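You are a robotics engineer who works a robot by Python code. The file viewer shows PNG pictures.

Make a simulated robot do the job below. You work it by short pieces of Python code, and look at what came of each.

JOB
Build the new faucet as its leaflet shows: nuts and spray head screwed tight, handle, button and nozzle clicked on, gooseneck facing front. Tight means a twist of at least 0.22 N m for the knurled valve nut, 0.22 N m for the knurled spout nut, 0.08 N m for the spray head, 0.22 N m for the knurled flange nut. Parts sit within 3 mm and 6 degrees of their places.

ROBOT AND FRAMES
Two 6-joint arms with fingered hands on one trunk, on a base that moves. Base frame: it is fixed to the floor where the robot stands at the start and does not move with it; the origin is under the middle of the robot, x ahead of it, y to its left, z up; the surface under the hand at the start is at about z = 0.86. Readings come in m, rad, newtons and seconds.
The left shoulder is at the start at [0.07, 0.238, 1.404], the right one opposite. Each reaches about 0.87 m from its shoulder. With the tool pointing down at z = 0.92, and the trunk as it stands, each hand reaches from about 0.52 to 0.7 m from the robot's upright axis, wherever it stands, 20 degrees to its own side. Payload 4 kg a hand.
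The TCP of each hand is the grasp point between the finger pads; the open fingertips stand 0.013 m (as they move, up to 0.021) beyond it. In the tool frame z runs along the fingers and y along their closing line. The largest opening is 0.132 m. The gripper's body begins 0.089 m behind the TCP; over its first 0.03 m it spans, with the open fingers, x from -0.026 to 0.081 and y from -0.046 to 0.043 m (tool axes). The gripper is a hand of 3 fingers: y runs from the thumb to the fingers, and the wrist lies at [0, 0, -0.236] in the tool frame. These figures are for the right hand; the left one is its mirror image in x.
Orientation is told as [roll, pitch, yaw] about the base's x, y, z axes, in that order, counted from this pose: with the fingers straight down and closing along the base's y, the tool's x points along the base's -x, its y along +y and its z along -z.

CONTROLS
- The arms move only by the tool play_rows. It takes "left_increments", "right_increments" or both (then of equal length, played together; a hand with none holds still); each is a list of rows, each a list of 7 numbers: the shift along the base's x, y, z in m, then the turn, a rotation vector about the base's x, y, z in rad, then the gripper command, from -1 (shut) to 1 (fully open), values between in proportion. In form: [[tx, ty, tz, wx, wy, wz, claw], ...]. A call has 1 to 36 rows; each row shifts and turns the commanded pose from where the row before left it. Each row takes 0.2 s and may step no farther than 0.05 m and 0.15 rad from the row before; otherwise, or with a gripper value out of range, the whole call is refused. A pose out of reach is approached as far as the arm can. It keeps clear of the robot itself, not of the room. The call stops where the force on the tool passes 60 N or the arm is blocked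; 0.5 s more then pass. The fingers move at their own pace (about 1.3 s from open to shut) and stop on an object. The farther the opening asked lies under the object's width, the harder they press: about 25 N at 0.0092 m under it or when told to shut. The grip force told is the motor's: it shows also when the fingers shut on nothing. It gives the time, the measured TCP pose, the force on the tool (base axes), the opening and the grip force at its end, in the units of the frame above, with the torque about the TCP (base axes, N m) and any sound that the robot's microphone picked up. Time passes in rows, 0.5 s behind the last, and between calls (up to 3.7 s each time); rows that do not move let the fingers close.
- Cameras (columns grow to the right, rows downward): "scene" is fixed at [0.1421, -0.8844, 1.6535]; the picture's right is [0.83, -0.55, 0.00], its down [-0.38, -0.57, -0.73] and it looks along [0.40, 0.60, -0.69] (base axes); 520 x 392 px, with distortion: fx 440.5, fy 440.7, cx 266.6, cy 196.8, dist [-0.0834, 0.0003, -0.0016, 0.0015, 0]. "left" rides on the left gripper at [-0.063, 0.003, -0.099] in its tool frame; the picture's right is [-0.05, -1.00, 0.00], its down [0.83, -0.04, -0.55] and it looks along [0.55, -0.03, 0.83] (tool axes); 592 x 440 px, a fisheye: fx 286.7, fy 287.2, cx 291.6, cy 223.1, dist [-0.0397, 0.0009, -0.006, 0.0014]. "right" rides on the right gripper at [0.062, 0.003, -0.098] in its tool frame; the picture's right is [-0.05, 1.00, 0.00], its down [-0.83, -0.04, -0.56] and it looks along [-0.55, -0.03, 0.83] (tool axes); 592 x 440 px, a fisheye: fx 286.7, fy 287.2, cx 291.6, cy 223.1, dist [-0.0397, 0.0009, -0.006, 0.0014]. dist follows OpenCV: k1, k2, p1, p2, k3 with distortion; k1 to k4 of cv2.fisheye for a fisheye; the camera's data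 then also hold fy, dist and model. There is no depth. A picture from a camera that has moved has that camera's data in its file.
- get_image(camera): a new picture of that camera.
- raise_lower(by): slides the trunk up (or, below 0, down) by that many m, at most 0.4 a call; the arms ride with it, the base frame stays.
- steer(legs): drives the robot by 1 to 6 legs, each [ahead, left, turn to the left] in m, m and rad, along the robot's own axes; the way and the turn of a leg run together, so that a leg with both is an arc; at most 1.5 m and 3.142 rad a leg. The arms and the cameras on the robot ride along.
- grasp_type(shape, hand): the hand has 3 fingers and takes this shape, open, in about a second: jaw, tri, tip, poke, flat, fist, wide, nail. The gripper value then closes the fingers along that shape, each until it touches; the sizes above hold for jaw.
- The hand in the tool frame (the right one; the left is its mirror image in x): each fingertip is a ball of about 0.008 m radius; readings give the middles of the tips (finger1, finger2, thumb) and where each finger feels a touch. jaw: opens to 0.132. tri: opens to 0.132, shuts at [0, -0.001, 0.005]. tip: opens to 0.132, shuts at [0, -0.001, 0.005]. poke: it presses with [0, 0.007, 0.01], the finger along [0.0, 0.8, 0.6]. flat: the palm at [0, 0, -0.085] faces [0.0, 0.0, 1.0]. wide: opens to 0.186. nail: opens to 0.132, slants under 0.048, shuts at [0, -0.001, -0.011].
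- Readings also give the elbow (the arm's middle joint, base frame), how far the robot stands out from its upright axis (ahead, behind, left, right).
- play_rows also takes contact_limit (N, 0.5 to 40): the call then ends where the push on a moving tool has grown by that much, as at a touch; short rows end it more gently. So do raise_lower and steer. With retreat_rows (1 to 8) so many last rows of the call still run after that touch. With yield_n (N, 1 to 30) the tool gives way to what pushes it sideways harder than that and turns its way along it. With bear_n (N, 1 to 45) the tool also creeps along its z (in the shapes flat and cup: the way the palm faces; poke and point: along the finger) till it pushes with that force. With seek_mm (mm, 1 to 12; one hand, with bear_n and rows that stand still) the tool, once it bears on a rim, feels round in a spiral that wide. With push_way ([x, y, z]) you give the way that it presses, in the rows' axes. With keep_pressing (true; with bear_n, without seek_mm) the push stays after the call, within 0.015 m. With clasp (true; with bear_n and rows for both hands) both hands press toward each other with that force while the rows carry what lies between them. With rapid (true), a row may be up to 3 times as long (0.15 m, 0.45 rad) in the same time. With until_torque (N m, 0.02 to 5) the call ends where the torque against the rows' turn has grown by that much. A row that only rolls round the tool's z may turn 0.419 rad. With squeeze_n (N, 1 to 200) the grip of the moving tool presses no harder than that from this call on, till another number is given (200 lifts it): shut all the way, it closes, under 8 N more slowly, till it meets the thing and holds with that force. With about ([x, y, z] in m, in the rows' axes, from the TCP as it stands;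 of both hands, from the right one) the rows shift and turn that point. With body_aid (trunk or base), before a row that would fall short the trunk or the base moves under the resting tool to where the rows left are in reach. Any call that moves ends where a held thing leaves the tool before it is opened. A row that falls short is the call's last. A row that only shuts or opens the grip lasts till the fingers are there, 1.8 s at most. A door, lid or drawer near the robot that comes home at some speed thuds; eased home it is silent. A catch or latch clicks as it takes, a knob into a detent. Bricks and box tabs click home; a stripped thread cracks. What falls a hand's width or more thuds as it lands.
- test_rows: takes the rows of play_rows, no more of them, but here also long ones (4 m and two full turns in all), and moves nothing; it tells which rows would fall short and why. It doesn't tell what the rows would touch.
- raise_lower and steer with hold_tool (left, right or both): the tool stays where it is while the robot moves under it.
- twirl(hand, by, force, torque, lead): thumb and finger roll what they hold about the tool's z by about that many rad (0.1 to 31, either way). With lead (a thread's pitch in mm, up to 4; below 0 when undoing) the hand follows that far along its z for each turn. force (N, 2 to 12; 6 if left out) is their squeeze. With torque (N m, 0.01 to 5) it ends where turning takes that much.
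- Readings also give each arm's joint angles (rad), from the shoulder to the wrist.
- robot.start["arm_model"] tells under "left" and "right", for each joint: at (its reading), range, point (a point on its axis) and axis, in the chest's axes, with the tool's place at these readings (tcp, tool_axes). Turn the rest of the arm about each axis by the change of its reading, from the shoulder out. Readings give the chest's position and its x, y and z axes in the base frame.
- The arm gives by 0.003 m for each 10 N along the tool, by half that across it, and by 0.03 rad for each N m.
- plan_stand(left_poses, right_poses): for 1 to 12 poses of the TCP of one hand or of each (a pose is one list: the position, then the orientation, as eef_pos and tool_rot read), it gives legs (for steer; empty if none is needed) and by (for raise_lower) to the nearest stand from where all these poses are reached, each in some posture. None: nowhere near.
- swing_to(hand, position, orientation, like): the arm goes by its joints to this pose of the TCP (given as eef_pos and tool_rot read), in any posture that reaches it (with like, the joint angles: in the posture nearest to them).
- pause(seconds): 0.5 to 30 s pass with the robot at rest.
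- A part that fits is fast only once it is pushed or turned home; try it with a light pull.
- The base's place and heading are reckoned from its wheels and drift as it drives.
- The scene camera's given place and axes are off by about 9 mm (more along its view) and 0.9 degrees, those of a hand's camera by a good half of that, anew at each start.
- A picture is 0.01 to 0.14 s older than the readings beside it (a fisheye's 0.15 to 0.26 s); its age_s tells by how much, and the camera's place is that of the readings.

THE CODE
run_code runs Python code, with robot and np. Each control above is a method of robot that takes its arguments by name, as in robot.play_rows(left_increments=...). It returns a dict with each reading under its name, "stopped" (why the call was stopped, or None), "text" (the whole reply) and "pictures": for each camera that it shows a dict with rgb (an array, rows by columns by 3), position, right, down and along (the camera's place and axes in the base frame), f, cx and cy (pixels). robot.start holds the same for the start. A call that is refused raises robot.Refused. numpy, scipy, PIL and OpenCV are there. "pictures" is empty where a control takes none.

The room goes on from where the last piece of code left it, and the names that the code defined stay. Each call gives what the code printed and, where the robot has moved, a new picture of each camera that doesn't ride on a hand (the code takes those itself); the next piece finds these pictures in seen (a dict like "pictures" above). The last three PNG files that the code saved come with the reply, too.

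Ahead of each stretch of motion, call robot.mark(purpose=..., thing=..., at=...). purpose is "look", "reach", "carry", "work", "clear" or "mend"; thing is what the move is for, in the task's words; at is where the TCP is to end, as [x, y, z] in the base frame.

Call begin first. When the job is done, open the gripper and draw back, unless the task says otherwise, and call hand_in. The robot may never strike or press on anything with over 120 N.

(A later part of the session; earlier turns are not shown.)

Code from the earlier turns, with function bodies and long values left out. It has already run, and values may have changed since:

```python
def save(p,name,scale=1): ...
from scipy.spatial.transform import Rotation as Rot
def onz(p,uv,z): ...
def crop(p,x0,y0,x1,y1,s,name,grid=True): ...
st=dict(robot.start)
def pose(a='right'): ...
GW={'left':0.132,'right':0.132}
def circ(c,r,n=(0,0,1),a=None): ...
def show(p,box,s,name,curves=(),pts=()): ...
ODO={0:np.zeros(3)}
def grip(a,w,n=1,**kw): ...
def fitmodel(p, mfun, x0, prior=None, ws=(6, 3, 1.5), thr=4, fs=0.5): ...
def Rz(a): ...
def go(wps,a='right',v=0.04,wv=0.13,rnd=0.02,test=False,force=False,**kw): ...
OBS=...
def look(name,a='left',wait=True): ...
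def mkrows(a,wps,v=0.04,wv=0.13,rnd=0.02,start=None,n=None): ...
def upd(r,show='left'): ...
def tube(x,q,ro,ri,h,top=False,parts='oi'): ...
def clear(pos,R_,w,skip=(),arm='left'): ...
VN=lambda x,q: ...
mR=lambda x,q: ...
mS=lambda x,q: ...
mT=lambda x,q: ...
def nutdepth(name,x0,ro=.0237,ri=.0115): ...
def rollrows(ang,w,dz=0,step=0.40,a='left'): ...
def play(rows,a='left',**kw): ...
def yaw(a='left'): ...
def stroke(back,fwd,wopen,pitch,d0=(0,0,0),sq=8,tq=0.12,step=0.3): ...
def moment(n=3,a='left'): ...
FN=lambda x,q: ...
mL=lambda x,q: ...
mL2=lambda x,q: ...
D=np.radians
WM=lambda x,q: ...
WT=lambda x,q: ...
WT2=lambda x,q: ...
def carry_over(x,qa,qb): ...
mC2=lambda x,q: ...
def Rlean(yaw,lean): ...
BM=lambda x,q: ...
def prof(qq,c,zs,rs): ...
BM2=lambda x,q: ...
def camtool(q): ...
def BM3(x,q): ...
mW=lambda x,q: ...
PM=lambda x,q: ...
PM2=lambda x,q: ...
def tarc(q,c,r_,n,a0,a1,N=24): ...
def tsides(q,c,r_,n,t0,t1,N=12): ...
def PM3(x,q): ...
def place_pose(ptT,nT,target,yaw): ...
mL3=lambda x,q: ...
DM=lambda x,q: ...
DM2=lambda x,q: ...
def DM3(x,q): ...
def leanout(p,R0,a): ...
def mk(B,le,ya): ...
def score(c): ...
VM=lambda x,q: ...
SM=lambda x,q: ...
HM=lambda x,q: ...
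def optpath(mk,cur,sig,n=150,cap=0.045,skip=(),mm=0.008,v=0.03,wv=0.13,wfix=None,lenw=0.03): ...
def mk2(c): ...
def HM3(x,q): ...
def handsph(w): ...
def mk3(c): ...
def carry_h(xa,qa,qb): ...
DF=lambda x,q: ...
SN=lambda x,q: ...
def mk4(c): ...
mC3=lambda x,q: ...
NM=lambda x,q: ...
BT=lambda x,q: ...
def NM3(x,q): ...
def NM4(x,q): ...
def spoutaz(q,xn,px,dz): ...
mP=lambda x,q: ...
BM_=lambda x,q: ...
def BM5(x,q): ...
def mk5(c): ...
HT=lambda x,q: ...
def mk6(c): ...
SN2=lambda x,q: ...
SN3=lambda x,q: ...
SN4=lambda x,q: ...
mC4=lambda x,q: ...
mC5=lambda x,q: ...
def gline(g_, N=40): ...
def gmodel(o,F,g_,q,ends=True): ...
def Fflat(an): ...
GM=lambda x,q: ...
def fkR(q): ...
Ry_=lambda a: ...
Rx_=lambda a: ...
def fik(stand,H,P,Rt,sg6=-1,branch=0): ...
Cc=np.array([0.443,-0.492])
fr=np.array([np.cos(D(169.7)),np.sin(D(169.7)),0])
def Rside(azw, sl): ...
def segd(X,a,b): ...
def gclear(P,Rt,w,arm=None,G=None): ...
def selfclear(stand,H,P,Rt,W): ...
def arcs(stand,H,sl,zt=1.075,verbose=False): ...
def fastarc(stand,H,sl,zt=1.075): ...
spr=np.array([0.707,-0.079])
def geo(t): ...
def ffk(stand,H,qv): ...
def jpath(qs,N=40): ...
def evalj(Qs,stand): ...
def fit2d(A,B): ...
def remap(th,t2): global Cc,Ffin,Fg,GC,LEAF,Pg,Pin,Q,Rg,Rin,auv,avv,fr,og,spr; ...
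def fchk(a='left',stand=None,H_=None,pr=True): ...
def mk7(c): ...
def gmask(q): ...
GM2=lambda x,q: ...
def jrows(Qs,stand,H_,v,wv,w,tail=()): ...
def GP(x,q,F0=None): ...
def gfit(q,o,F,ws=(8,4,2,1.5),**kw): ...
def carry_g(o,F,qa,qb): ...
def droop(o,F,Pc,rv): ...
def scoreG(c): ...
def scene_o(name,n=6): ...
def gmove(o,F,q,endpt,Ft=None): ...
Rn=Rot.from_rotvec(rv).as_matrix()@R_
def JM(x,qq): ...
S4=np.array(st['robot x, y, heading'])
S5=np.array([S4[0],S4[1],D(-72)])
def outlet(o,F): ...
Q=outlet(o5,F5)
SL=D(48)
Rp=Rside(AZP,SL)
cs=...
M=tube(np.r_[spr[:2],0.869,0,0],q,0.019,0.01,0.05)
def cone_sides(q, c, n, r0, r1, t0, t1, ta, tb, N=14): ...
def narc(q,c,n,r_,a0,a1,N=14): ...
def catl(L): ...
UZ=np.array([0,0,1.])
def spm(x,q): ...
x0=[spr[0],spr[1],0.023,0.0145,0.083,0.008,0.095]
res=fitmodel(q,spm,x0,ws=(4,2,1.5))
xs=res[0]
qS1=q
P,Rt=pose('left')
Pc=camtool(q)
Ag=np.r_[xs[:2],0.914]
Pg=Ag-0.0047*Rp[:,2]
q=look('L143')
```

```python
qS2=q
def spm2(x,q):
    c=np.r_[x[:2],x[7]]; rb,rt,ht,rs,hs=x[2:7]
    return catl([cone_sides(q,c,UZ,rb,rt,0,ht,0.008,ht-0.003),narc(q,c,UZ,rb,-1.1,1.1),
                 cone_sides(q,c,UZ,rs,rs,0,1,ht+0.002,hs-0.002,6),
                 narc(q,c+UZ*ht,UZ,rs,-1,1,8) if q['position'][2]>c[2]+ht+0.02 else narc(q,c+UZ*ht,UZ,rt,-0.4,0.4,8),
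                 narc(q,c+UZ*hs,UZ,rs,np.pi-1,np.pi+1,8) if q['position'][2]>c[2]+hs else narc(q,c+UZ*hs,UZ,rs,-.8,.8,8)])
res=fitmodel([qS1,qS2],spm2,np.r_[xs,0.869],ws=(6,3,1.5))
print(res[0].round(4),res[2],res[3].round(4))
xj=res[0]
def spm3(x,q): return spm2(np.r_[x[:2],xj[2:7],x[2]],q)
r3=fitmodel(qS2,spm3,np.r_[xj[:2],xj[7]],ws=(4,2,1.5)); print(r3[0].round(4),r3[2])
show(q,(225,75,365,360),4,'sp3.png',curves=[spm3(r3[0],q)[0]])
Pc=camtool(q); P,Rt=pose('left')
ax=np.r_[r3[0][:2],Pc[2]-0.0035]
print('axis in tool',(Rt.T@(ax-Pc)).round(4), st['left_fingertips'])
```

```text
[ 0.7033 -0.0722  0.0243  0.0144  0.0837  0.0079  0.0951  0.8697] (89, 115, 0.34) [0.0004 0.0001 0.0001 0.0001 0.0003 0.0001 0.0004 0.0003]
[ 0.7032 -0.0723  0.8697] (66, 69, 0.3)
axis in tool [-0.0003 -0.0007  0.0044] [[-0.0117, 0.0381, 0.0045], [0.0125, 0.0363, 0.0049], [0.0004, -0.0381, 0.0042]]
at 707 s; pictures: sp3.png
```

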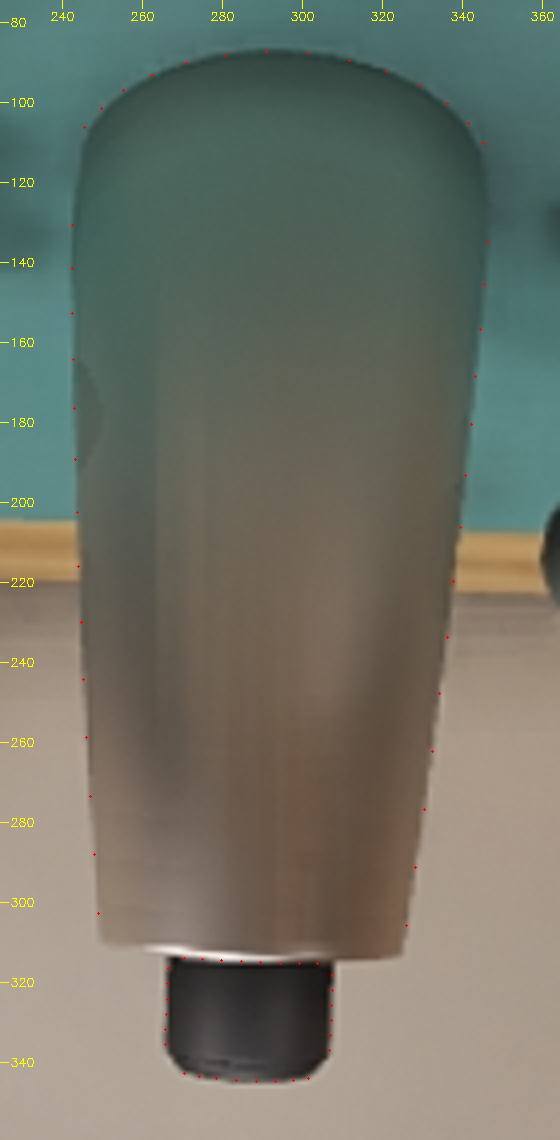

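```python
grip('left',0.0,squeeze_n=15)
print(st['left_fingertips'],st['left_touch'])
q=look('L144')
def spg(x,q,parts='all'):
    # x: stub-base centre (3), tilt (2)
    n=np.r_[x[3],x[4],1.]; n/=np.linalg.norm(n)
    rb,rt,ht,rs,hs=SP
    c=np.array(x[:3])-n*ht
    h=(np.array(q['position'])-np.array(x[:3]))@n
    L=[cone_sides(q,c,n,rb,rt,0,ht,0.008,0.026,6),cone_sides(q,c,n,rb,rt,0,ht,0.066,ht-0.003,8),narc(q,c,n,rb,-1.1,1.1)]
    if 'nostub' not in parts:
        L+=[cone_sides(q,c,n,rs,rs,0,1,ht+0.002,hs-0.0028,6),narc(q,c+n*ht,n,rt,-0.4,0.4,8)]
        if 'notop' not in parts: L+=[narc(q,c+n*hs,n,rs,-.8,.8,8)]
    return catl(L)
SP=xj[2:7].copy()
xh=np.r_[r3[0][:2],r3[0][2]+SP[2],0,0]
res=fitmodel(q,spg,xh,ws=(8,4,2,1.5)); print(res[0].round(4),res[2],res[3].round(4)); xh=res[0]
show(q,(185,75,405,360),4,'sp3.png',curves=[spg(xh,q)[0]])
```

```text
l t708.8  pos [ 0.7012 -0.0715  0.9167] rpy [0.003 0.73  2.937] F [0.4, 1.0, 0.4] M [-0.04, 0.02, 0.0] w 0.0313 g 10.3 chest 1.475
   left_mean force : [0.17, 0.04, 0.24]
   left_touch : [[-0.0099, 0.0204, 0.0071], [0.0091, 0.0182, 0.0033], [-0.0007, -0.0175, 0.0048]]
[[-0.0127, 0.0255, 0.0048], [0.0114, 0.0236, 0.0052], [0.0, -0.0238, 0.0038]] [[-0.0099, 0.0204, 0.0071], [0.0091, 0.0182, 0.0033], [-0.0007, -0.0175, 0.0048]]
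[ 0.7021 -0.0738  0.9537 -0.0103 -0.0029] (64, 65, 0.29) [0.0003 0.0001 0.0001 0.0054 0.0018]
at 709 s; pictures: scene, sp3.png
```

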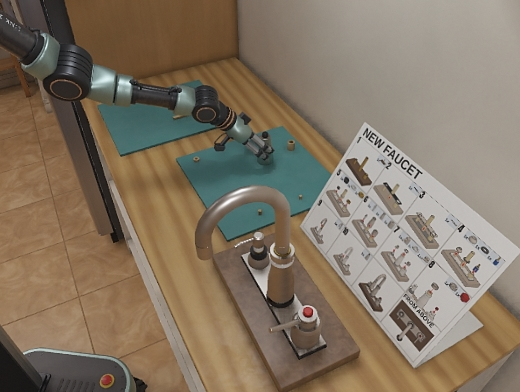

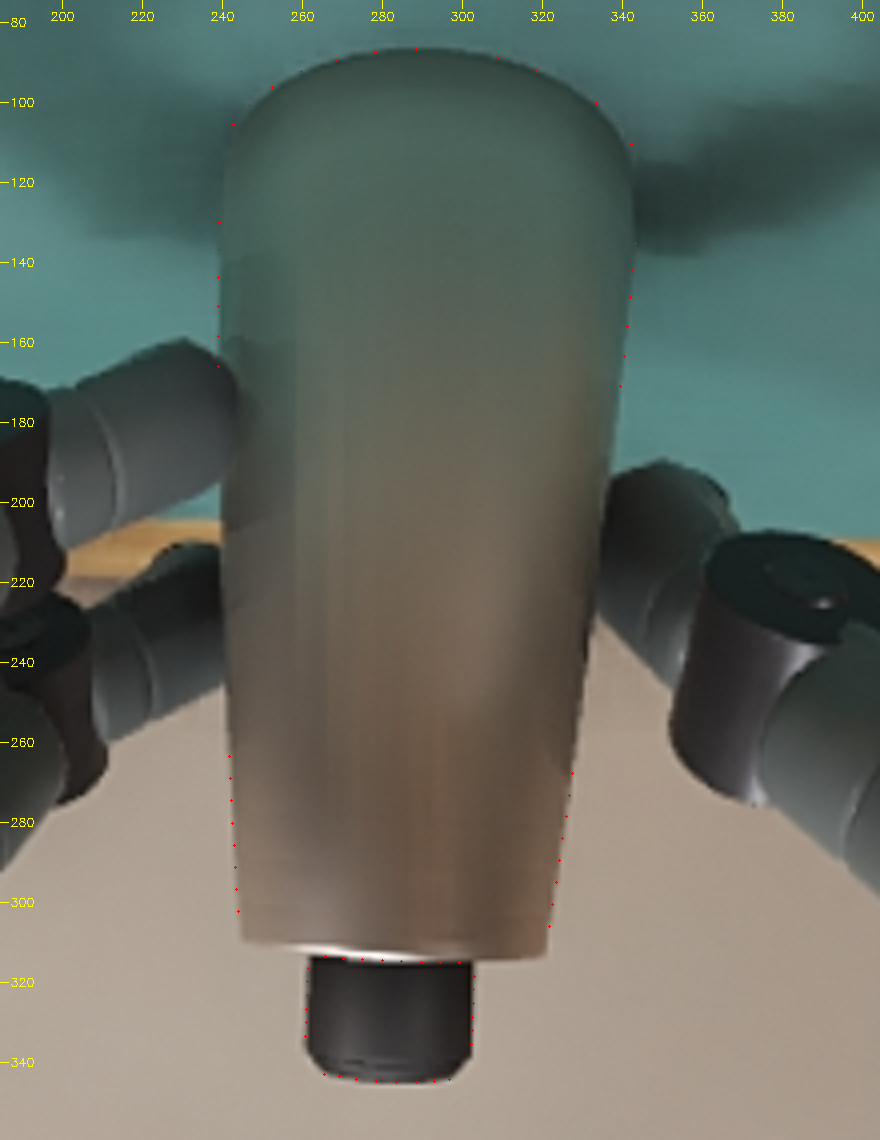

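```python
P,Rt=pose('left'); Pc=camtool(q)
def head_extra(xh,Pc,Rt):
    n=np.r_[xh[3:5],1.]; n/=np.linalg.norm(n)
    L=[]
    for t,r_ in ((-0.072,0.024),(-0.05,0.021),(-0.03,0.018),(-0.012,0.016),(0.004,0.008)):
        L.append(np.r_[Rt.T@(xh[:3]+n*t-Pc),r_])
    return np.array(L)
EXTRA=head_extra(xh,Pc,Rt); print(EXTRA.round(3))
OBS.pop('spray',None)
for az,off in ((85,0.09),(100,0.09),(70,0.09),(110,0.09)):
    Rr=Rside(D(az),SL); Pp=np.r_[Q[:2]+off*np.array([np.cos(D(az)),np.sin(D(az))]),1.04]
    print(az,Pp.round(3),clear(Pp,Rr,0.032),np.round(gclear(Pp,Rr,0.032),3))
    for h in (-40.5,-50,-60,-72):
        Sx=np.array([S4[0],S4[1],D(h)])
        m,qq,sh_,el,W=fik(Sx,1.476,Pp,Rr)
        print('    ',h,round(m*1000),np.round(qq,2),np.round(selfclear(Sx,1.476,Pp,Rr,W),2))
```

```text
[[-0.021  0.001  0.027  0.024]
 [-0.006  0.001  0.011  0.021]
 [ 0.007  0.001 -0.004  0.018]
 [ 0.019  0.001 -0.018  0.016]
 [ 0.029  0.001 -0.03   0.008]]
85 [ 0.313 -0.373  1.04 ] (0.075, 'pL') 0.071
     -40.5 60 [ 0.06 -0.16  0.    1.78  0.43 -1.4  -2.53] 0.24
     -50 125 [-0.06  0.1   0.    1.91  0.6  -1.3  -2.32] 0.21
     -60 118 [-0.24  0.44  0.    2.03  0.75 -1.07 -2.04] 0.19
     -72 24 [-0.65  1.05  0.    2.13  0.68 -0.54 -1.38] 0.19
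100 [ 0.289 -0.374  1.04 ] (0.097, 'pL') 0.071
     -40.5 6 [-0.1  -0.38  0.    1.9   0.15 -1.27 -2.41] 0.19
     -50 67 [-0.18 -0.13  0.    2.03  0.27 -1.23 -2.17] 0.16
     -60 92 [-0.32  0.18  0.    2.14  0.36 -1.1  -1.84] 0.14
     -72 54 [-0.6   0.68  0.    2.25  0.31 -0.83 -1.21] 0.13
70 [ 0.336 -0.378  1.04 ] (0.054, 'pL') 0.071
     -40.5 69 [ 0.23 -0.04  0.    1.57  0.64 -1.51 -2.72] 0.3
     -50 110 [ 0.1   0.21  0.    1.72  0.83 -1.41 -2.56] 0.27
     -60 126 [-0.11  0.55  0.    1.85  1.06 -1.16 -2.38] 0.26
     -72 20 [-0.58  1.15  0.    1.95  1.38 -0.5  -2.14] 0.25
110 [ 0.274 -0.378  1.04 ] (0.112, 'pL') 0.071
     -40.5 -41 [-0.2  -0.57  0.    1.94 -0.05 -1.14 -2.37] 0.16
     -50 14 [-0.25 -0.35  0.    2.06  0.03 -1.14 -2.13] 0.14
     -60 83 [-0.35 -0.06  0.    2.18  0.1  -1.1  -1.8 ] 0.11
     -72 56 [-0.56  0.37  0.    2.29  0.09 -0.98 -1.24] 0.09
at 709 s; pictures: none, as the robot has not moved
```

```python
bc=S4[:2]
def rotabout(P_,R_,a):
    Rr=Rot.from_rotvec([0,0,a]).as_matrix()
    return np.r_[bc,0]+Rr@(P_-np.r_[bc,0]), Rr@R_
R5=Rside(D(100),SL); P5=np.r_[Q[:2]+0.06*np.array([np.cos(D(100)),np.sin(D(100))]),1.04]
print('stand5',P5.round(3),[np.round(x,2) for x in fik(S5,1.476,P5,R5)[:2]], fik(S5,1.476,P5,R5)[0])
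turn=D(-72)-S4[2]
P4,R4=rotabout(P5,R5,-turn); print('pre-turn',P4.round(3),np.degrees(turn))
for t in np.linspace(0,1.1,12):
    p_,R_=rotabout(P4,R4,turn*t); print(round(t,1),p_.round(3),clear(p_,R_,0.032),np.round(gclear(p_,R_,0.032),3))
P,Rt=pose('left')
wps=[(P+np.array([-0.004,0,0.025]),Rt,0.0),(P+np.array([-0.06,0,0.075]),Rside(D(162),SL),0.0),(P4,R4,0.0)]
rows=mkrows('left',wps,v=0.03,wv=0.1)[0]; fchk(); print(len(rows), GW)
print(robot.test_rows(left_increments=rows)['text'][:200])
```

```text
stand5 [ 0.294 -0.403  1.04 ] [np.float64(0.07), array([-0.48,  0.57,  0.  ,  2.19,  0.35, -0.91, -1.34])] 0.07407603329859662
pre-turn [ 0.402 -0.133  1.04 ] -31.4918838842508
0.0 [ 0.402 -0.133  1.04 ] (0.204, 'peg1') 0.297
0.1 [ 0.398 -0.163  1.04 ] (0.186, 'pL') 0.269
0.2 [ 0.392 -0.191  1.04 ] (0.157, 'pL') 0.242
0.3 [ 0.385 -0.22   1.04 ] (0.13, 'pL') 0.215
0.4 [ 0.377 -0.248  1.04 ] (0.105, 'pL') 0.188
0.5 [ 0.367 -0.276  1.04 ] (0.083, 'pL') 0.161
0.6 [ 0.355 -0.303  1.04 ] (0.066, 'pL') 0.136
0.7 [ 0.342 -0.329  1.04 ] (0.058, 'pL') 0.112
0.8 [ 0.327 -0.355  1.04 ] (0.062, 'pL') 0.089
0.9 [ 0.312 -0.379  1.04 ] (0.075, 'pL') 0.065
1.0 [ 0.294 -0.403  1.04 ] (0.096, 'pL') 0.046
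1.1 [ 0.276 -0.426  1.04 ] (0.114, 'pL') 0.035
marg [36, 62, 91, 118, 141, 138, 122, 108, 96, 87, 80, 74, 73]
max dq [0.1  0.04 0.   0.2  0.04 0.1  0.05] end [-0.48  0.58  0.    2.19  0.35 -0.91 -1.34]
13 {'left': 0.0, 'right': 0.132}
every row is in reach
left fingertips at the last pose, as now bent (base frame): [[0.378, -0.146, 1.029], [0.391, -0.158, 1.045], [0.421, -0.119, 1.038]]
at 709 s; pictures: scene
```

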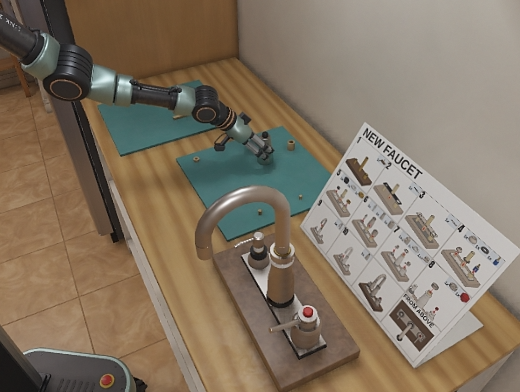

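```python
robot.mark(purpose='carry',thing='spray head',at=[0.305,-0.462,1.06])
qG=q; xhG=xh.copy()
r=go(wps,'left',v=0.022,wv=0.1)
print(st['left_joint angles'])
q=look('L145')
print(st['left_mean force'],st['left_grasp_force'])
x_=carry_over(xhG,qG,q)
res=fitmodel(q,spg,x_,ws=(8,4,2,1.5)); print(x_.round(4));print(res[0].round(4),res[2],res[3].round(4)); xh=res[0]
save(q,'L145.png',2)
sA=scene_o('S20')
```

```text
l t713.3  pos [ 0.4009 -0.1328  1.0407] rpy [-0.006  0.737  2.289] F [0.0, 0.2, -0.1] M [-0.02, 0.01, 0.01] w 0.0318 g 14.5 chest 1.475
   left_touch : [[-0.0097, 0.0204, 0.007], [0.01, 0.0187, 0.0042], [-0.0015, -0.0181, 0.0046]]
[-0.475, 0.583, 0.0, 2.19, 0.349, -0.909, -1.332]
[-0.17, -0.17, -0.67] 15.0
[ 0.4007 -0.1346  1.0789 -0.019   0.0018]
[ 0.3993 -0.1329  1.0787 -0.0509  0.0409] (65, 66, 0.27) [0.0002 0.0002 0.0001 0.0034 0.0038]
at 714 s; pictures: scene, L145.png
```

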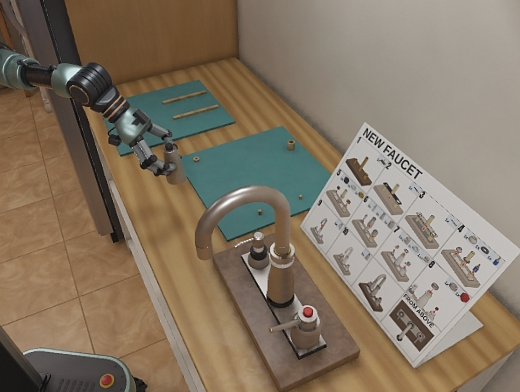

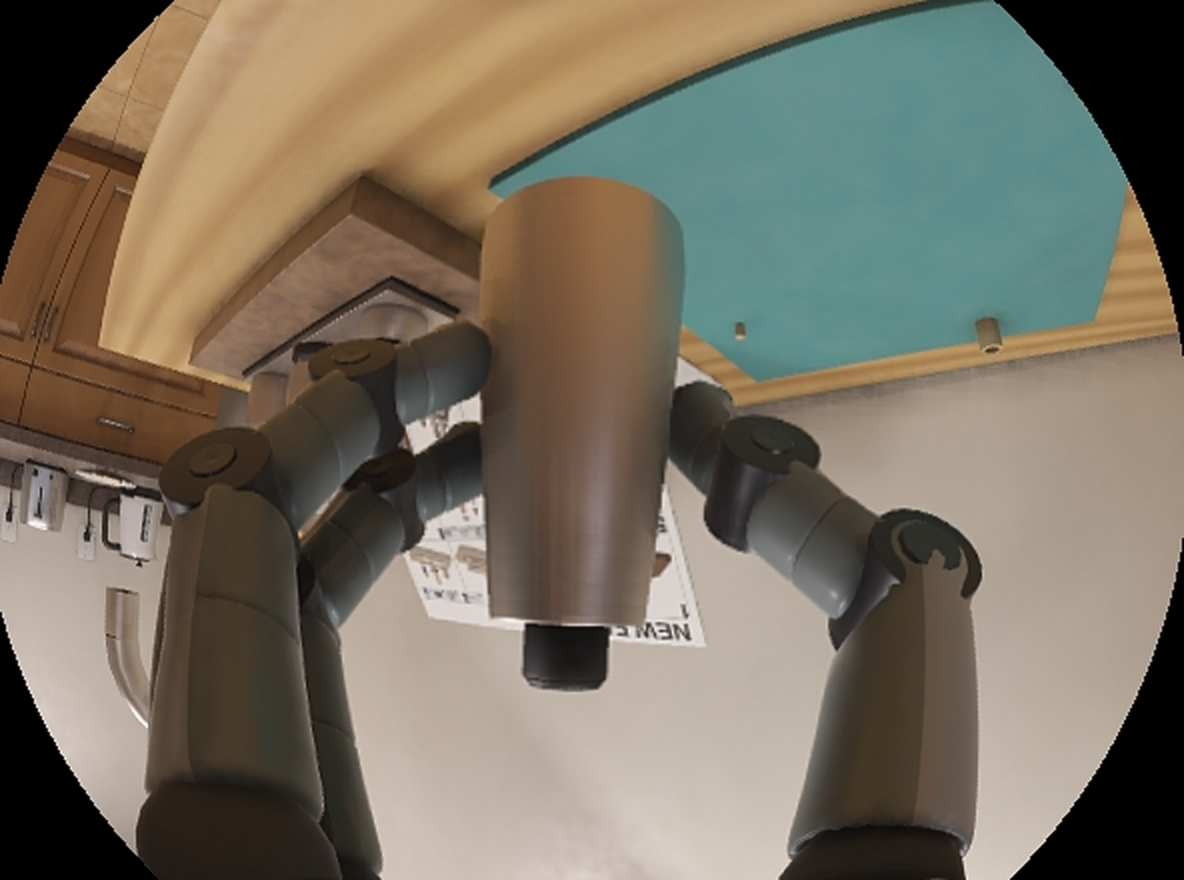

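```python
qH=q
upd(robot.pause(seconds=1.5))
q=look('L146')
res=fitmodel(q,spg,xh,ws=(4,2,1.5)); print(xh.round(4));print(res[0].round(4),res[2],res[3].round(4)); xh2=res[0]
show(q,(185,75,405,360),4,'sp3.png',curves=[spg(xh2,q)[0]])
```

```text
l t715.3  pos [ 0.4012 -0.1328  1.0406] rpy [-0.006  0.737  2.289] F [0.3, -0.3, -1.8] M [0.01, 0.01, 0.0] w 0.0318 g 15.2 chest 1.475
   left_mean force : [0.14, -0.17, -1.13]
   left_touch : [[-0.0097, 0.0202, 0.0069], [0.0103, 0.018, 0.0039], [-0.0021, -0.0175, 0.0056]]
[ 0.3993 -0.1329  1.0787 -0.0509  0.0409]
[ 0.3995 -0.1329  1.0787 -0.0511  0.0409] (65, 66, 0.26) [0.0002 0.0002 0.0001 0.0034 0.0038]
at 716 s; pictures: scene, sp3.png
```

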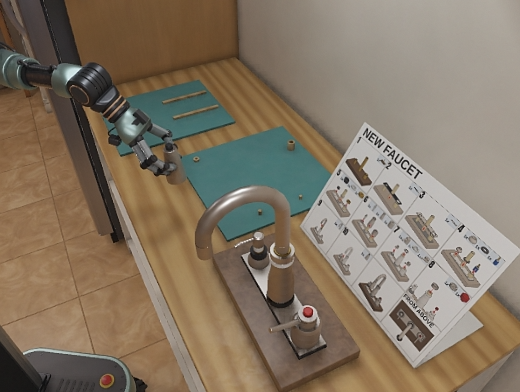

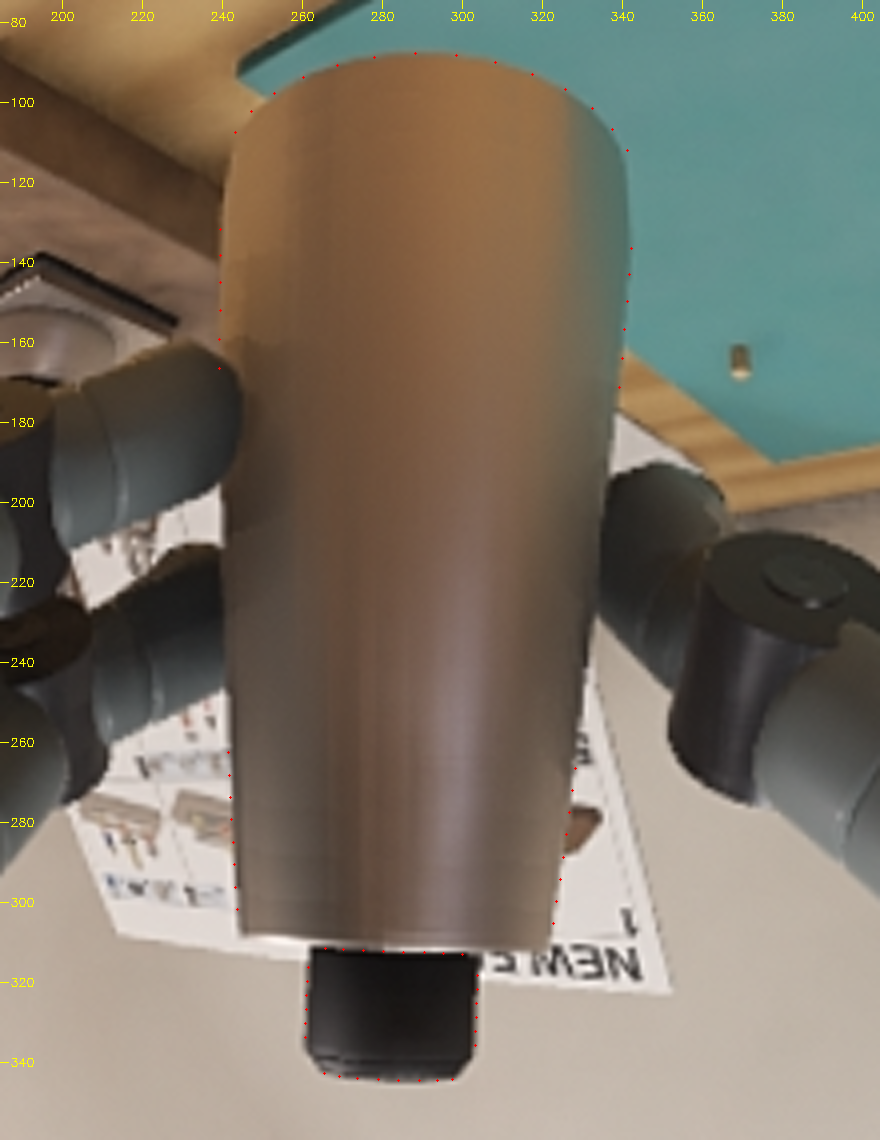

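```python
qH=q; xhH=xh2.copy()
robot.mark(purpose='carry',thing='spray head',at=[0.294,-0.403,1.04])
r=robot.steer(legs=[[0,0,float(D(-32.7))]])
upd(r); print(r['stopped'],st['robot x, y, heading'],st['chest position'])
ODO[5]=ODO[4].copy(); STAND=5
q=look('L147')
save(q,'L147.png',2)
```

```text
l t718.0  pos [ 0.2824 -0.4185  1.0406] rpy [-0.006  0.736  1.702] F [0.5, 0.3, -1.6] M [0.0, 0.02, -0.02] w 0.0315 g 14.9 chest 1.475
   left_touch : [[-0.0104, 0.0195, 0.0067], [0.0093, 0.0184, 0.003], [-0.0011, -0.0179, 0.0049]]
None [-0.1252, -0.082, -1.298] [-0.1289, -0.0812, 1.4754]
at 718 s; pictures: scene, L147.png
```

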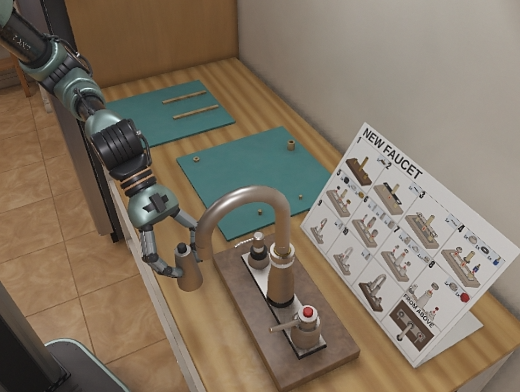

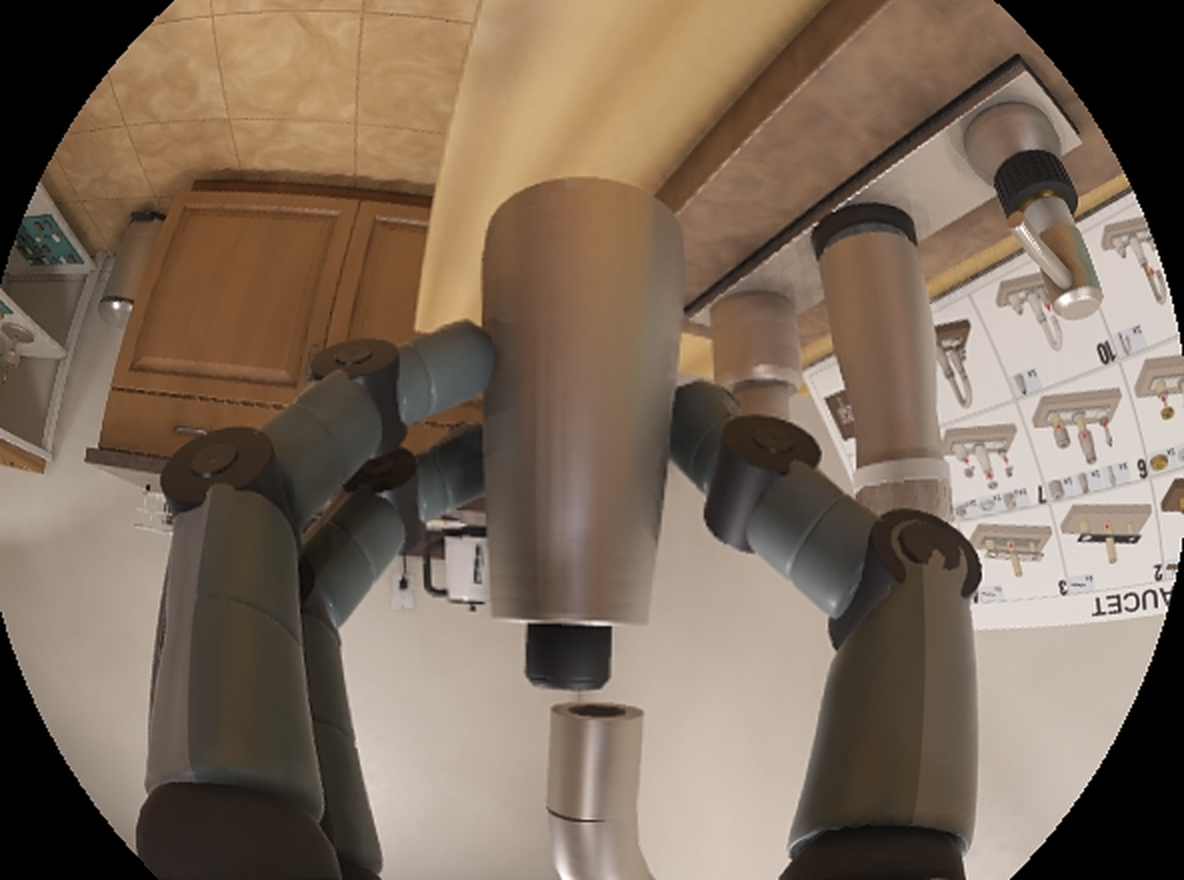

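```python
qO1=q
S5=np.array(st['robot x, y, heading'])
x_=carry_over(xhH,qH,q)
res=fitmodel(q,spg,x_,ws=(4,2,1.5)); print(x_.round(4));print('head',res[0].round(4),res[2]); xh=res[0]
crop(q,255,335,345,435,11,'o1.png')
# first guess of the outlet: z known
g0=onz(q,(298.5,356),Q[2]); print('guess',g0,'old Q',Q)
```

```text
[ 0.2798 -0.4186  1.079  -0.0192  0.0648]
head [ 0.2803 -0.4185  1.0789 -0.0172  0.0723] (62, 63, 0.28)
guess [ 0.2948 -0.4596  1.1056] old Q [ 0.3048 -0.4622  1.1056]
at 718 s; pictures: o1.png
```

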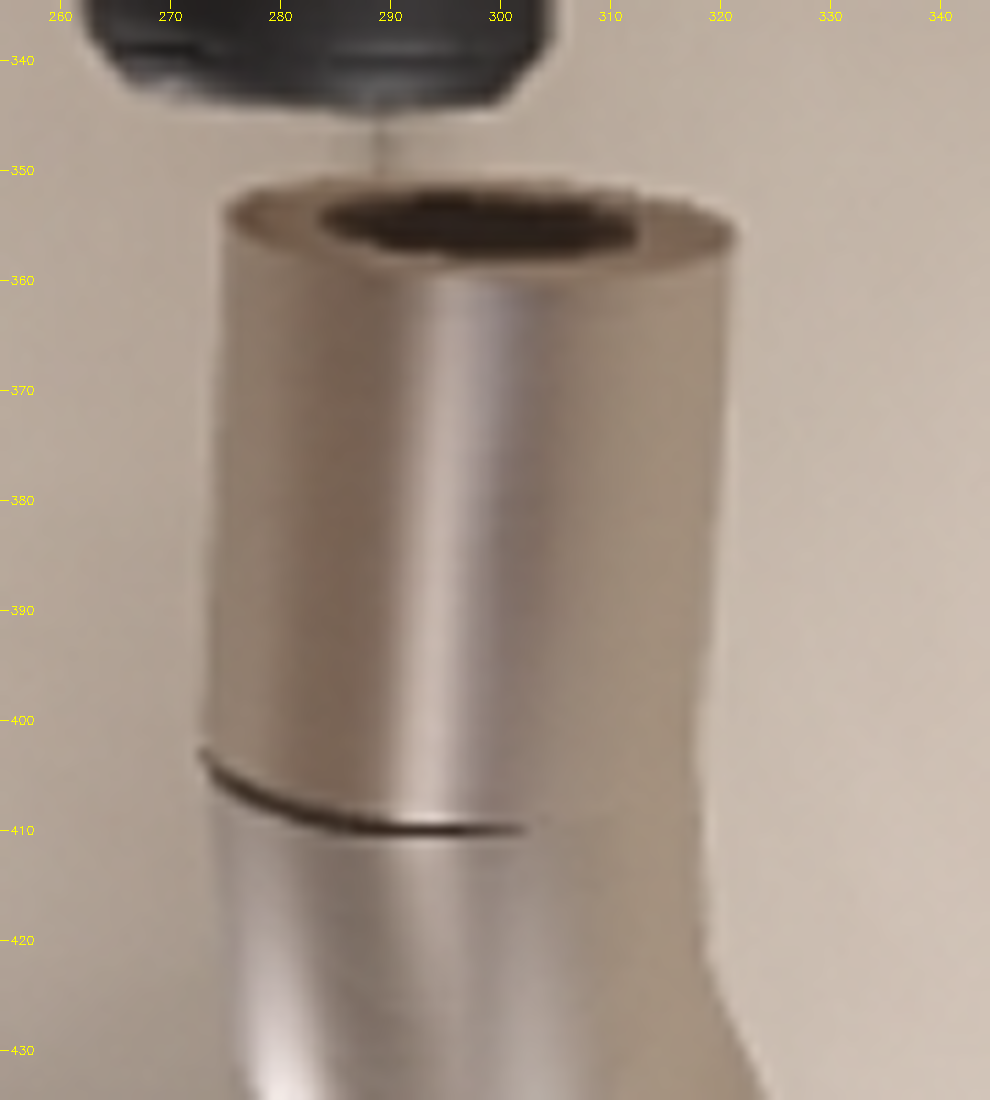

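```python
def outm(x,q,ro=None,ri=None,parts='sob'):
    ro=RO if ro is None else ro; ri=RI if ri is None else ri
    n=np.r_[x[3],x[4],1.]; n/=np.linalg.norm(n); c=np.array(x[:3])
    L=[cone_sides(q,c,n,ro,ro,0,1,0.003,0.027,12)]
    below=(np.array(q['position'])-c)@n
    if 'o' in parts:
        L.append(narc(q,c,n,ro,np.pi-1.3,np.pi+1.3,12) if below<0 else narc(q,c,n,ro,-1.3,1.3,12))
    if 'b' in parts and below<-0.015: L.append(narc(q,c,n,ri,-np.pi,np.pi*0.9,20))
    return catl(L)
RO,RI=0.013,0.0082
f=lambda x,q: outm(x,q,RO,x[5])
res=fitmodel(q,f,np.r_[g0,-0.026,0.005,RI],ws=(4,2,1.5)); print(res[0].round(4),res[2],res[3].round(4)); xo=res[0]
show(q,(255,335,345,435),9,'o1.png',curves=[f(xo,q)[0]])
# spout body & pump against the old model
Rr=Rot.from_rotvec([0,0,D(-1.3)]).as_matrix()
mp=lambda p_:(np.r_[bc,0]+Rr@(np.array(p_)-np.r_[bc,0]))
Cn=mp(np.r_[Cc,0])[:2]; Ln=mp([0.461,-0.385,0])[:2]; Rn=mp([0.426,-0.586,0])[:2]
print('pred Q',mp(Q).round(4),'C',Cn.round(4))
show(q,(330,20,592,300),4,'o2.png',curves=[circ(np.r_[Cn,0.905],0.026),circ(np.r_[Cn,1.03],0.022),circ(np.r_[Ln,0.987],0.011),circ(np.r_[Rn,0.9],0.0275)])
```

```text
Traceback (most recent call last):
  File "code283", line 12, in <module>
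    res=fitmodel(q,f,np.r_[g0,-0.026,0.005,RI],ws=(4,2,1.5)); print(res[0].round(4),res[2],res[3].round(4)); xo=res[0]
  File "code19", line 13, in fitmodel
    o_=least_squares(f,x,loss='cauchy',f_scale=fs,x_scale=1e-3); x=o_.x
  File "code19", line 11, in f
    r=[((proj(q,mfun(y,q)[0])-E)*nr).sum(1)[ok] for q,E,ok,nr in D]
         ~~~~~~~~~~~~~~~~~~~~^~
ValueError: operands could not be broadcast together with shapes (36,2) (56,2)
at 718 s; pictures: none, as the robot has not moved
```

```python
def outm(x,q,ro=None,ri=None,parts='fb'):
    ro=RO if ro is None else ro; ri=RI if ri is None else ri
    n=np.r_[x[3],x[4],1.]; n/=np.linalg.norm(n); c=np.array(x[:3])
    L=[cone_sides(q,c,n,ro,ro,0,1,0.003,0.027,12)]
    if 'f' in parts: L.append(narc(q,c,n,ro,np.pi-1.3,np.pi+1.3,12))
    if 'n' in parts: L.append(narc(q,c,n,ro,-1.3,1.3,12))
    if 'b' in parts: L.append(narc(q,c,n,ri,-np.pi,np.pi*0.9,20))
    return catl(L)
f=lambda x,q: outm(x,q,RO,x[5])
res=fitmodel(q,f,np.r_[g0,-0.026,0.005,RI],ws=(3,2,1.2)); print(res[0].round(4),res[2],res[3].round(4)); xo=res[0]
show(q,(255,335,345,435),9,'o1.png',curves=[f(xo,q)[0]])
Rr=Rot.from_rotvec([0,0,D(-1.3)]).as_matrix()
mp=lambda p_:(np.r_[bc,0]+Rr@(np.array(p_)-np.r_[bc,0]))
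Cn=mp(np.r_[Cc,0])[:2]; Ln=mp([0.461,-0.385,0])[:2]; Rn=mp([0.426,-0.586,0])[:2]
print('pred Q',mp(Q).round(4),'C',Cn.round(4))
show(q,(330,20,592,300),4,'o2.png',curves=[circ(np.r_[Cn,0.905],0.026),circ(np.r_[Cn,1.03],0.022),circ(np.r_[Ln,0.987],0.011),circ(np.r_[Rn,0.9],0.0275)])
```

```text
[ 0.2967 -0.4698  1.1073 -0.0147 -0.0017  0.0083] (50, 52, 0.24) [0.0002 0.0008 0.0002 0.0071 0.0145 0.0003]
pred Q [ 0.296  -0.472   1.1056] C [ 0.4339 -0.4988]
at 718 s; pictures: o1.png, o2.png
```

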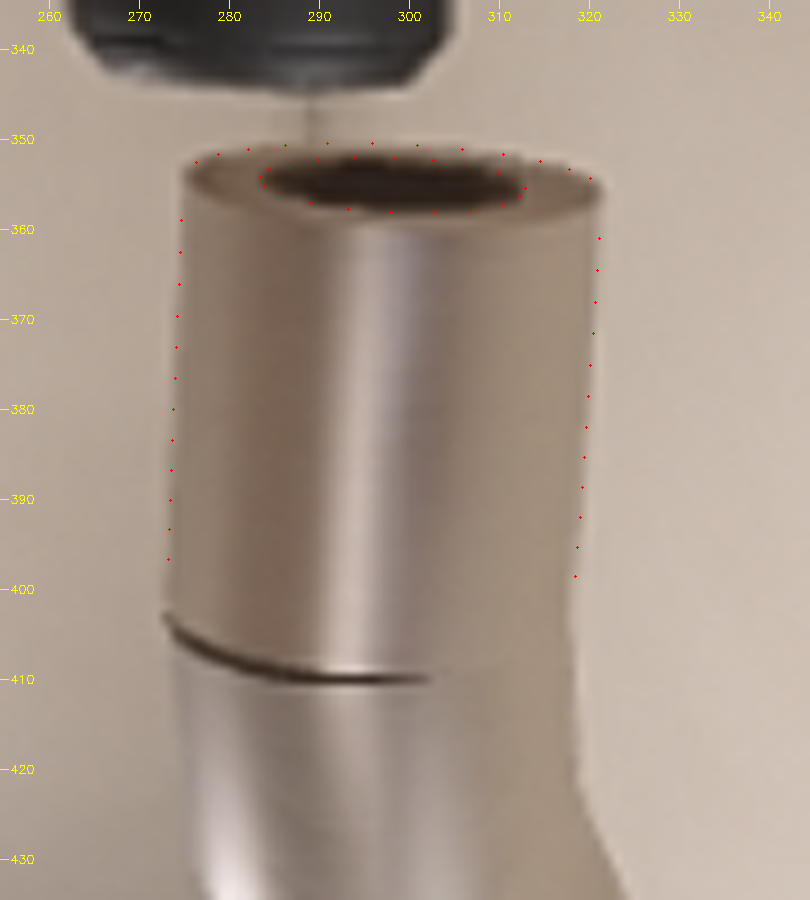

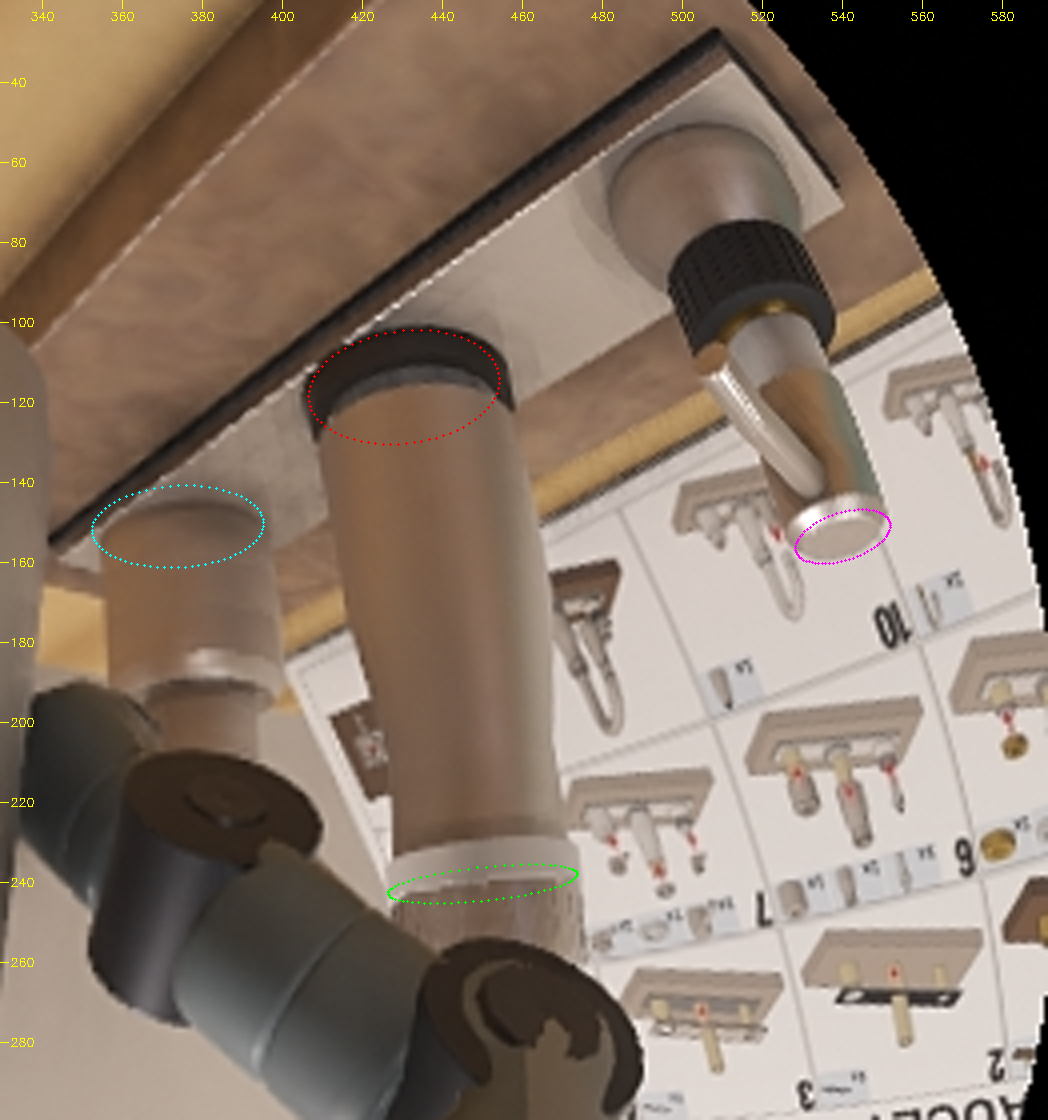

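```python
th=D(-1.3); t2=bc-Rr[:2,:2]@bc+np.array([0.0007,0.0015])
Qold=Q.copy(); remap(th,t2); print(Qold,Q,Cc,fr)
Q=np.array([0.2967,-0.4700,1.1070])
P,Rt=pose('left'); Pc=camtool(q)
nh=np.r_[xh[3:5],1.]; nh/=np.linalg.norm(nh)
nT=Rt.T@nh; sT=Rt.T@(xh[:3]+nh*(SP[4]-SP[2])-Pc)   # axis and stub tip in tool frame
print('nT',nT.round(4),'tipT',sT.round(4),'slant',np.degrees(np.arcsin(-nT[2])))
def Rhead(azw,nT,nW=UZ):
    R0=Rside(azw,np.arcsin(-nT[2]))
    a=R0@nT; v=np.cross(a,nW)
    return Rot.from_rotvec(v).as_matrix()@R0
def Phead(tip,R_,sT): return np.array(tip)-R_@sT
for az in list(range(20,60,5))+list(range(60,190,20))+list(range(190,230,5)):
    R_=Rhead(D(az),nT); Pp=Phead(Q+[0,0,0.008],R_,sT)
    m,qq,sh_,el,W=fik(S5,1.4755,Pp,R_)
    E_=EXTRA; EXTRA=np.zeros((0,4))
    print(az,Pp.round(3),round(m*1000),np.round(qq,2),'g',np.round(gclear(Pp,R_,0.05),3),np.round(gclear(Pp,R_,0.032),3),'c',clear(Pp,R_,0.05))
    EXTRA=E_
```

```text
[ 0.3048 -0.4622  1.1056] [ 0.2967 -0.4705  1.1056] [ 0.4346 -0.4973] [-0.9802  0.198   0.    ]
nT [ 0.6148  0.0028 -0.7887] tipT [ 0.0319  0.0011 -0.0374] slant 52.0609073245272
20 [ 0.299 -0.47   1.066] -3 [ 0.22  0.6   0.    1.5   1.26 -1.68 -3.01] g 0.008 0.008 c (0.056, 'pC')
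25 [ 0.299 -0.47   1.066] 19 [ 0.17  0.63  0.    1.55  1.28 -1.6  -2.92] g 0.014 0.014 c (0.063, 'pC')
30 [ 0.299 -0.47   1.066] 42 [ 0.12  0.66  0.    1.61  1.3  -1.53 -2.83] g 0.019 0.015 c (0.066, 'pC')
35 [ 0.299 -0.47   1.066] 65 [ 0.07  0.68  0.    1.66  1.3  -1.45 -2.74] g 0.019 0.015 c (0.064, 'pC')
40 [ 0.299 -0.469  1.066] 89 [ 0.02  0.71  0.    1.71  1.29 -1.37 -2.64] g 0.02 0.015 c (0.063, 'pC')
45 [ 0.299 -0.469  1.066] 96 [-0.02  0.73  0.    1.76  1.28 -1.3  -2.54] g 0.02 0.015 c (0.062, 'pC')
50 [ 0.299 -0.469  1.066] 88 [-0.07  0.75  0.    1.81  1.24 -1.23 -2.44] g 0.02 0.015 c (0.062, 'pC')
55 [ 0.299 -0.469  1.066] 81 [-0.11  0.76  0.    1.86  1.2  -1.17 -2.33] g 0.02 0.015 c (0.063, 'pC')
60 [ 0.299 -0.469  1.066] 75 [-0.14  0.77  0.    1.9   1.14 -1.12 -2.21] g 0.02 0.015 c (0.064, 'pC')
80 [ 0.298 -0.468  1.066] 71 [-0.23  0.7   0.    2.05  0.79 -1.06 -1.73] g 0.02 0.015 c (0.073, 'pC')
100 [ 0.297 -0.468  1.066] 91 [-0.24  0.48  0.    2.15  0.38 -1.19 -1.4 ] g 0.02 0.015 c (0.078, 'pC')
120 [ 0.296 -0.468  1.066] 86 [-0.2   0.17  0.    2.17 -0.04 -1.33 -1.23] g 0.02 0.015 c (0.086, 'pC')
140 [ 0.296 -0.468  1.066] 75 [-0.13 -0.1   0.    2.11 -0.43 -1.39 -1.06] g 0.02 0.015 c (0.097, 'pC')
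160 [ 0.295 -0.468  1.066] 37 [-0.03 -0.25  0.    1.98 -0.75 -1.47 -0.8 ] g 0.02 0.015 c (0.109, 'pC')
180 [ 0.294 -0.469  1.066] 28 [ 0.11 -0.29  0.    1.81 -0.92 -1.64 -0.47] g 0.02 0.015 c (0.098, 'pC')
190 [ 0.294 -0.469  1.066] 31 [ 0.19 -0.27  0.    1.71 -0.95 -1.74 -0.31] g 0.02 0.015 c (0.093, 'pC')
195 [ 0.294 -0.47   1.066] 34 [ 0.23 -0.26  0.    1.66 -0.95 -1.79 -0.22] g 0.02 0.015 c (0.09, 'pC')
200 [ 0.294 -0.47   1.066] 38 [ 0.27 -0.25  0.    1.61 -0.94 -1.85 -0.14] g 0.02 0.015 c (0.088, 'pC')
205 [ 0.294 -0.47   1.066] 25 [ 0.31 -0.23  0.    1.55 -0.93 -1.9  -0.05] g 0.02 0.015 c (0.086, 'pC')
210 [ 0.294 -0.47   1.066] 12 [ 0.35 -0.22  0.    1.5  -0.9  -1.95  0.03] g 0.02 0.015 c (0.084, 'pC')
215 [ 0.294 -0.47   1.066] 0 [ 0.39 -0.2   0.    1.45 -0.87 -2.    0.12] g 0.02 0.015 c (0.082, 'pC')
220 [ 0.294 -0.471  1.066] -11 [ 0.43 -0.18  0.    1.39 -0.84 -2.05  0.21] g 0.02 0.015 c (0.081, 'pC')
225 [ 0.294 -0.471  1.066] -22 [ 0.47 -0.16  0.    1.34 -0.79 -2.09  0.3 ] g 0.02 0.015 c (0.079, 'pC')
at 718 s; pictures: none, as the robot has not moved
```

```python
AZ0=35
R0_=Rhead(D(AZ0),nT); P0_=Phead(Q+[0,0,-0.009],R0_,sT)
dP=P-Pc
Rm=Rhead(D(66),nT); Pm=Phead(np.r_[(Q[:2]+xh[:2])/2+[0.002,-0.004],1.093],Rm,sT)
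wps=[(Pm+dP,Rm,0.0),(P0_+dP,R0_,0.0)]
rows=mkrows('left',wps,v=0.015,wv=0.1)[0]; fchk(); print(len(rows))
print([np.round(gclear(p_,R_,0.032),3) for p_,R_,*_ in mkrows.path])
robot.mark(purpose='carry',thing='spray head',at=P0_.tolist())
r=go(wps,'left',v=0.015,wv=0.1)
print(st['left_joint angles'])
q=look('L148')
save(q,'L148.png',2)
```

```text
marg [66, 61, 58, 58, 60, 65, 72, 81, 92, 95, 67, 54]
max dq [0.07 0.07 0.   0.07 0.14 0.1  0.16] end [ 0.07  0.66  0.    1.62  1.28 -1.43 -2.78]
12
[np.float64(0.038), np.float64(0.033), np.float64(0.028), np.float64(0.024), np.float64(0.02), np.float64(0.016), np.float64(0.013), np.float64(0.01), np.float64(0.008), np.float64(0.006), np.float64(0.004), np.float64(0.004)]
l t721.1  pos [ 0.3004 -0.4694  1.0491] rpy [0.007 0.667 0.613] F [-0.2, 0.3, -0.6] M [-0.05, 0.02, 0.0] w 0.0314 g 15.3 chest 1.475
   left_touch : [[-0.0099, 0.0205, 0.0066], [0.0094, 0.0175, 0.004], [-0.0007, -0.018, 0.0052]]
[0.101, 0.649, 0.0, 1.583, 1.281, -1.452, -2.8]
at 722 s; pictures: scene, L148.png
```

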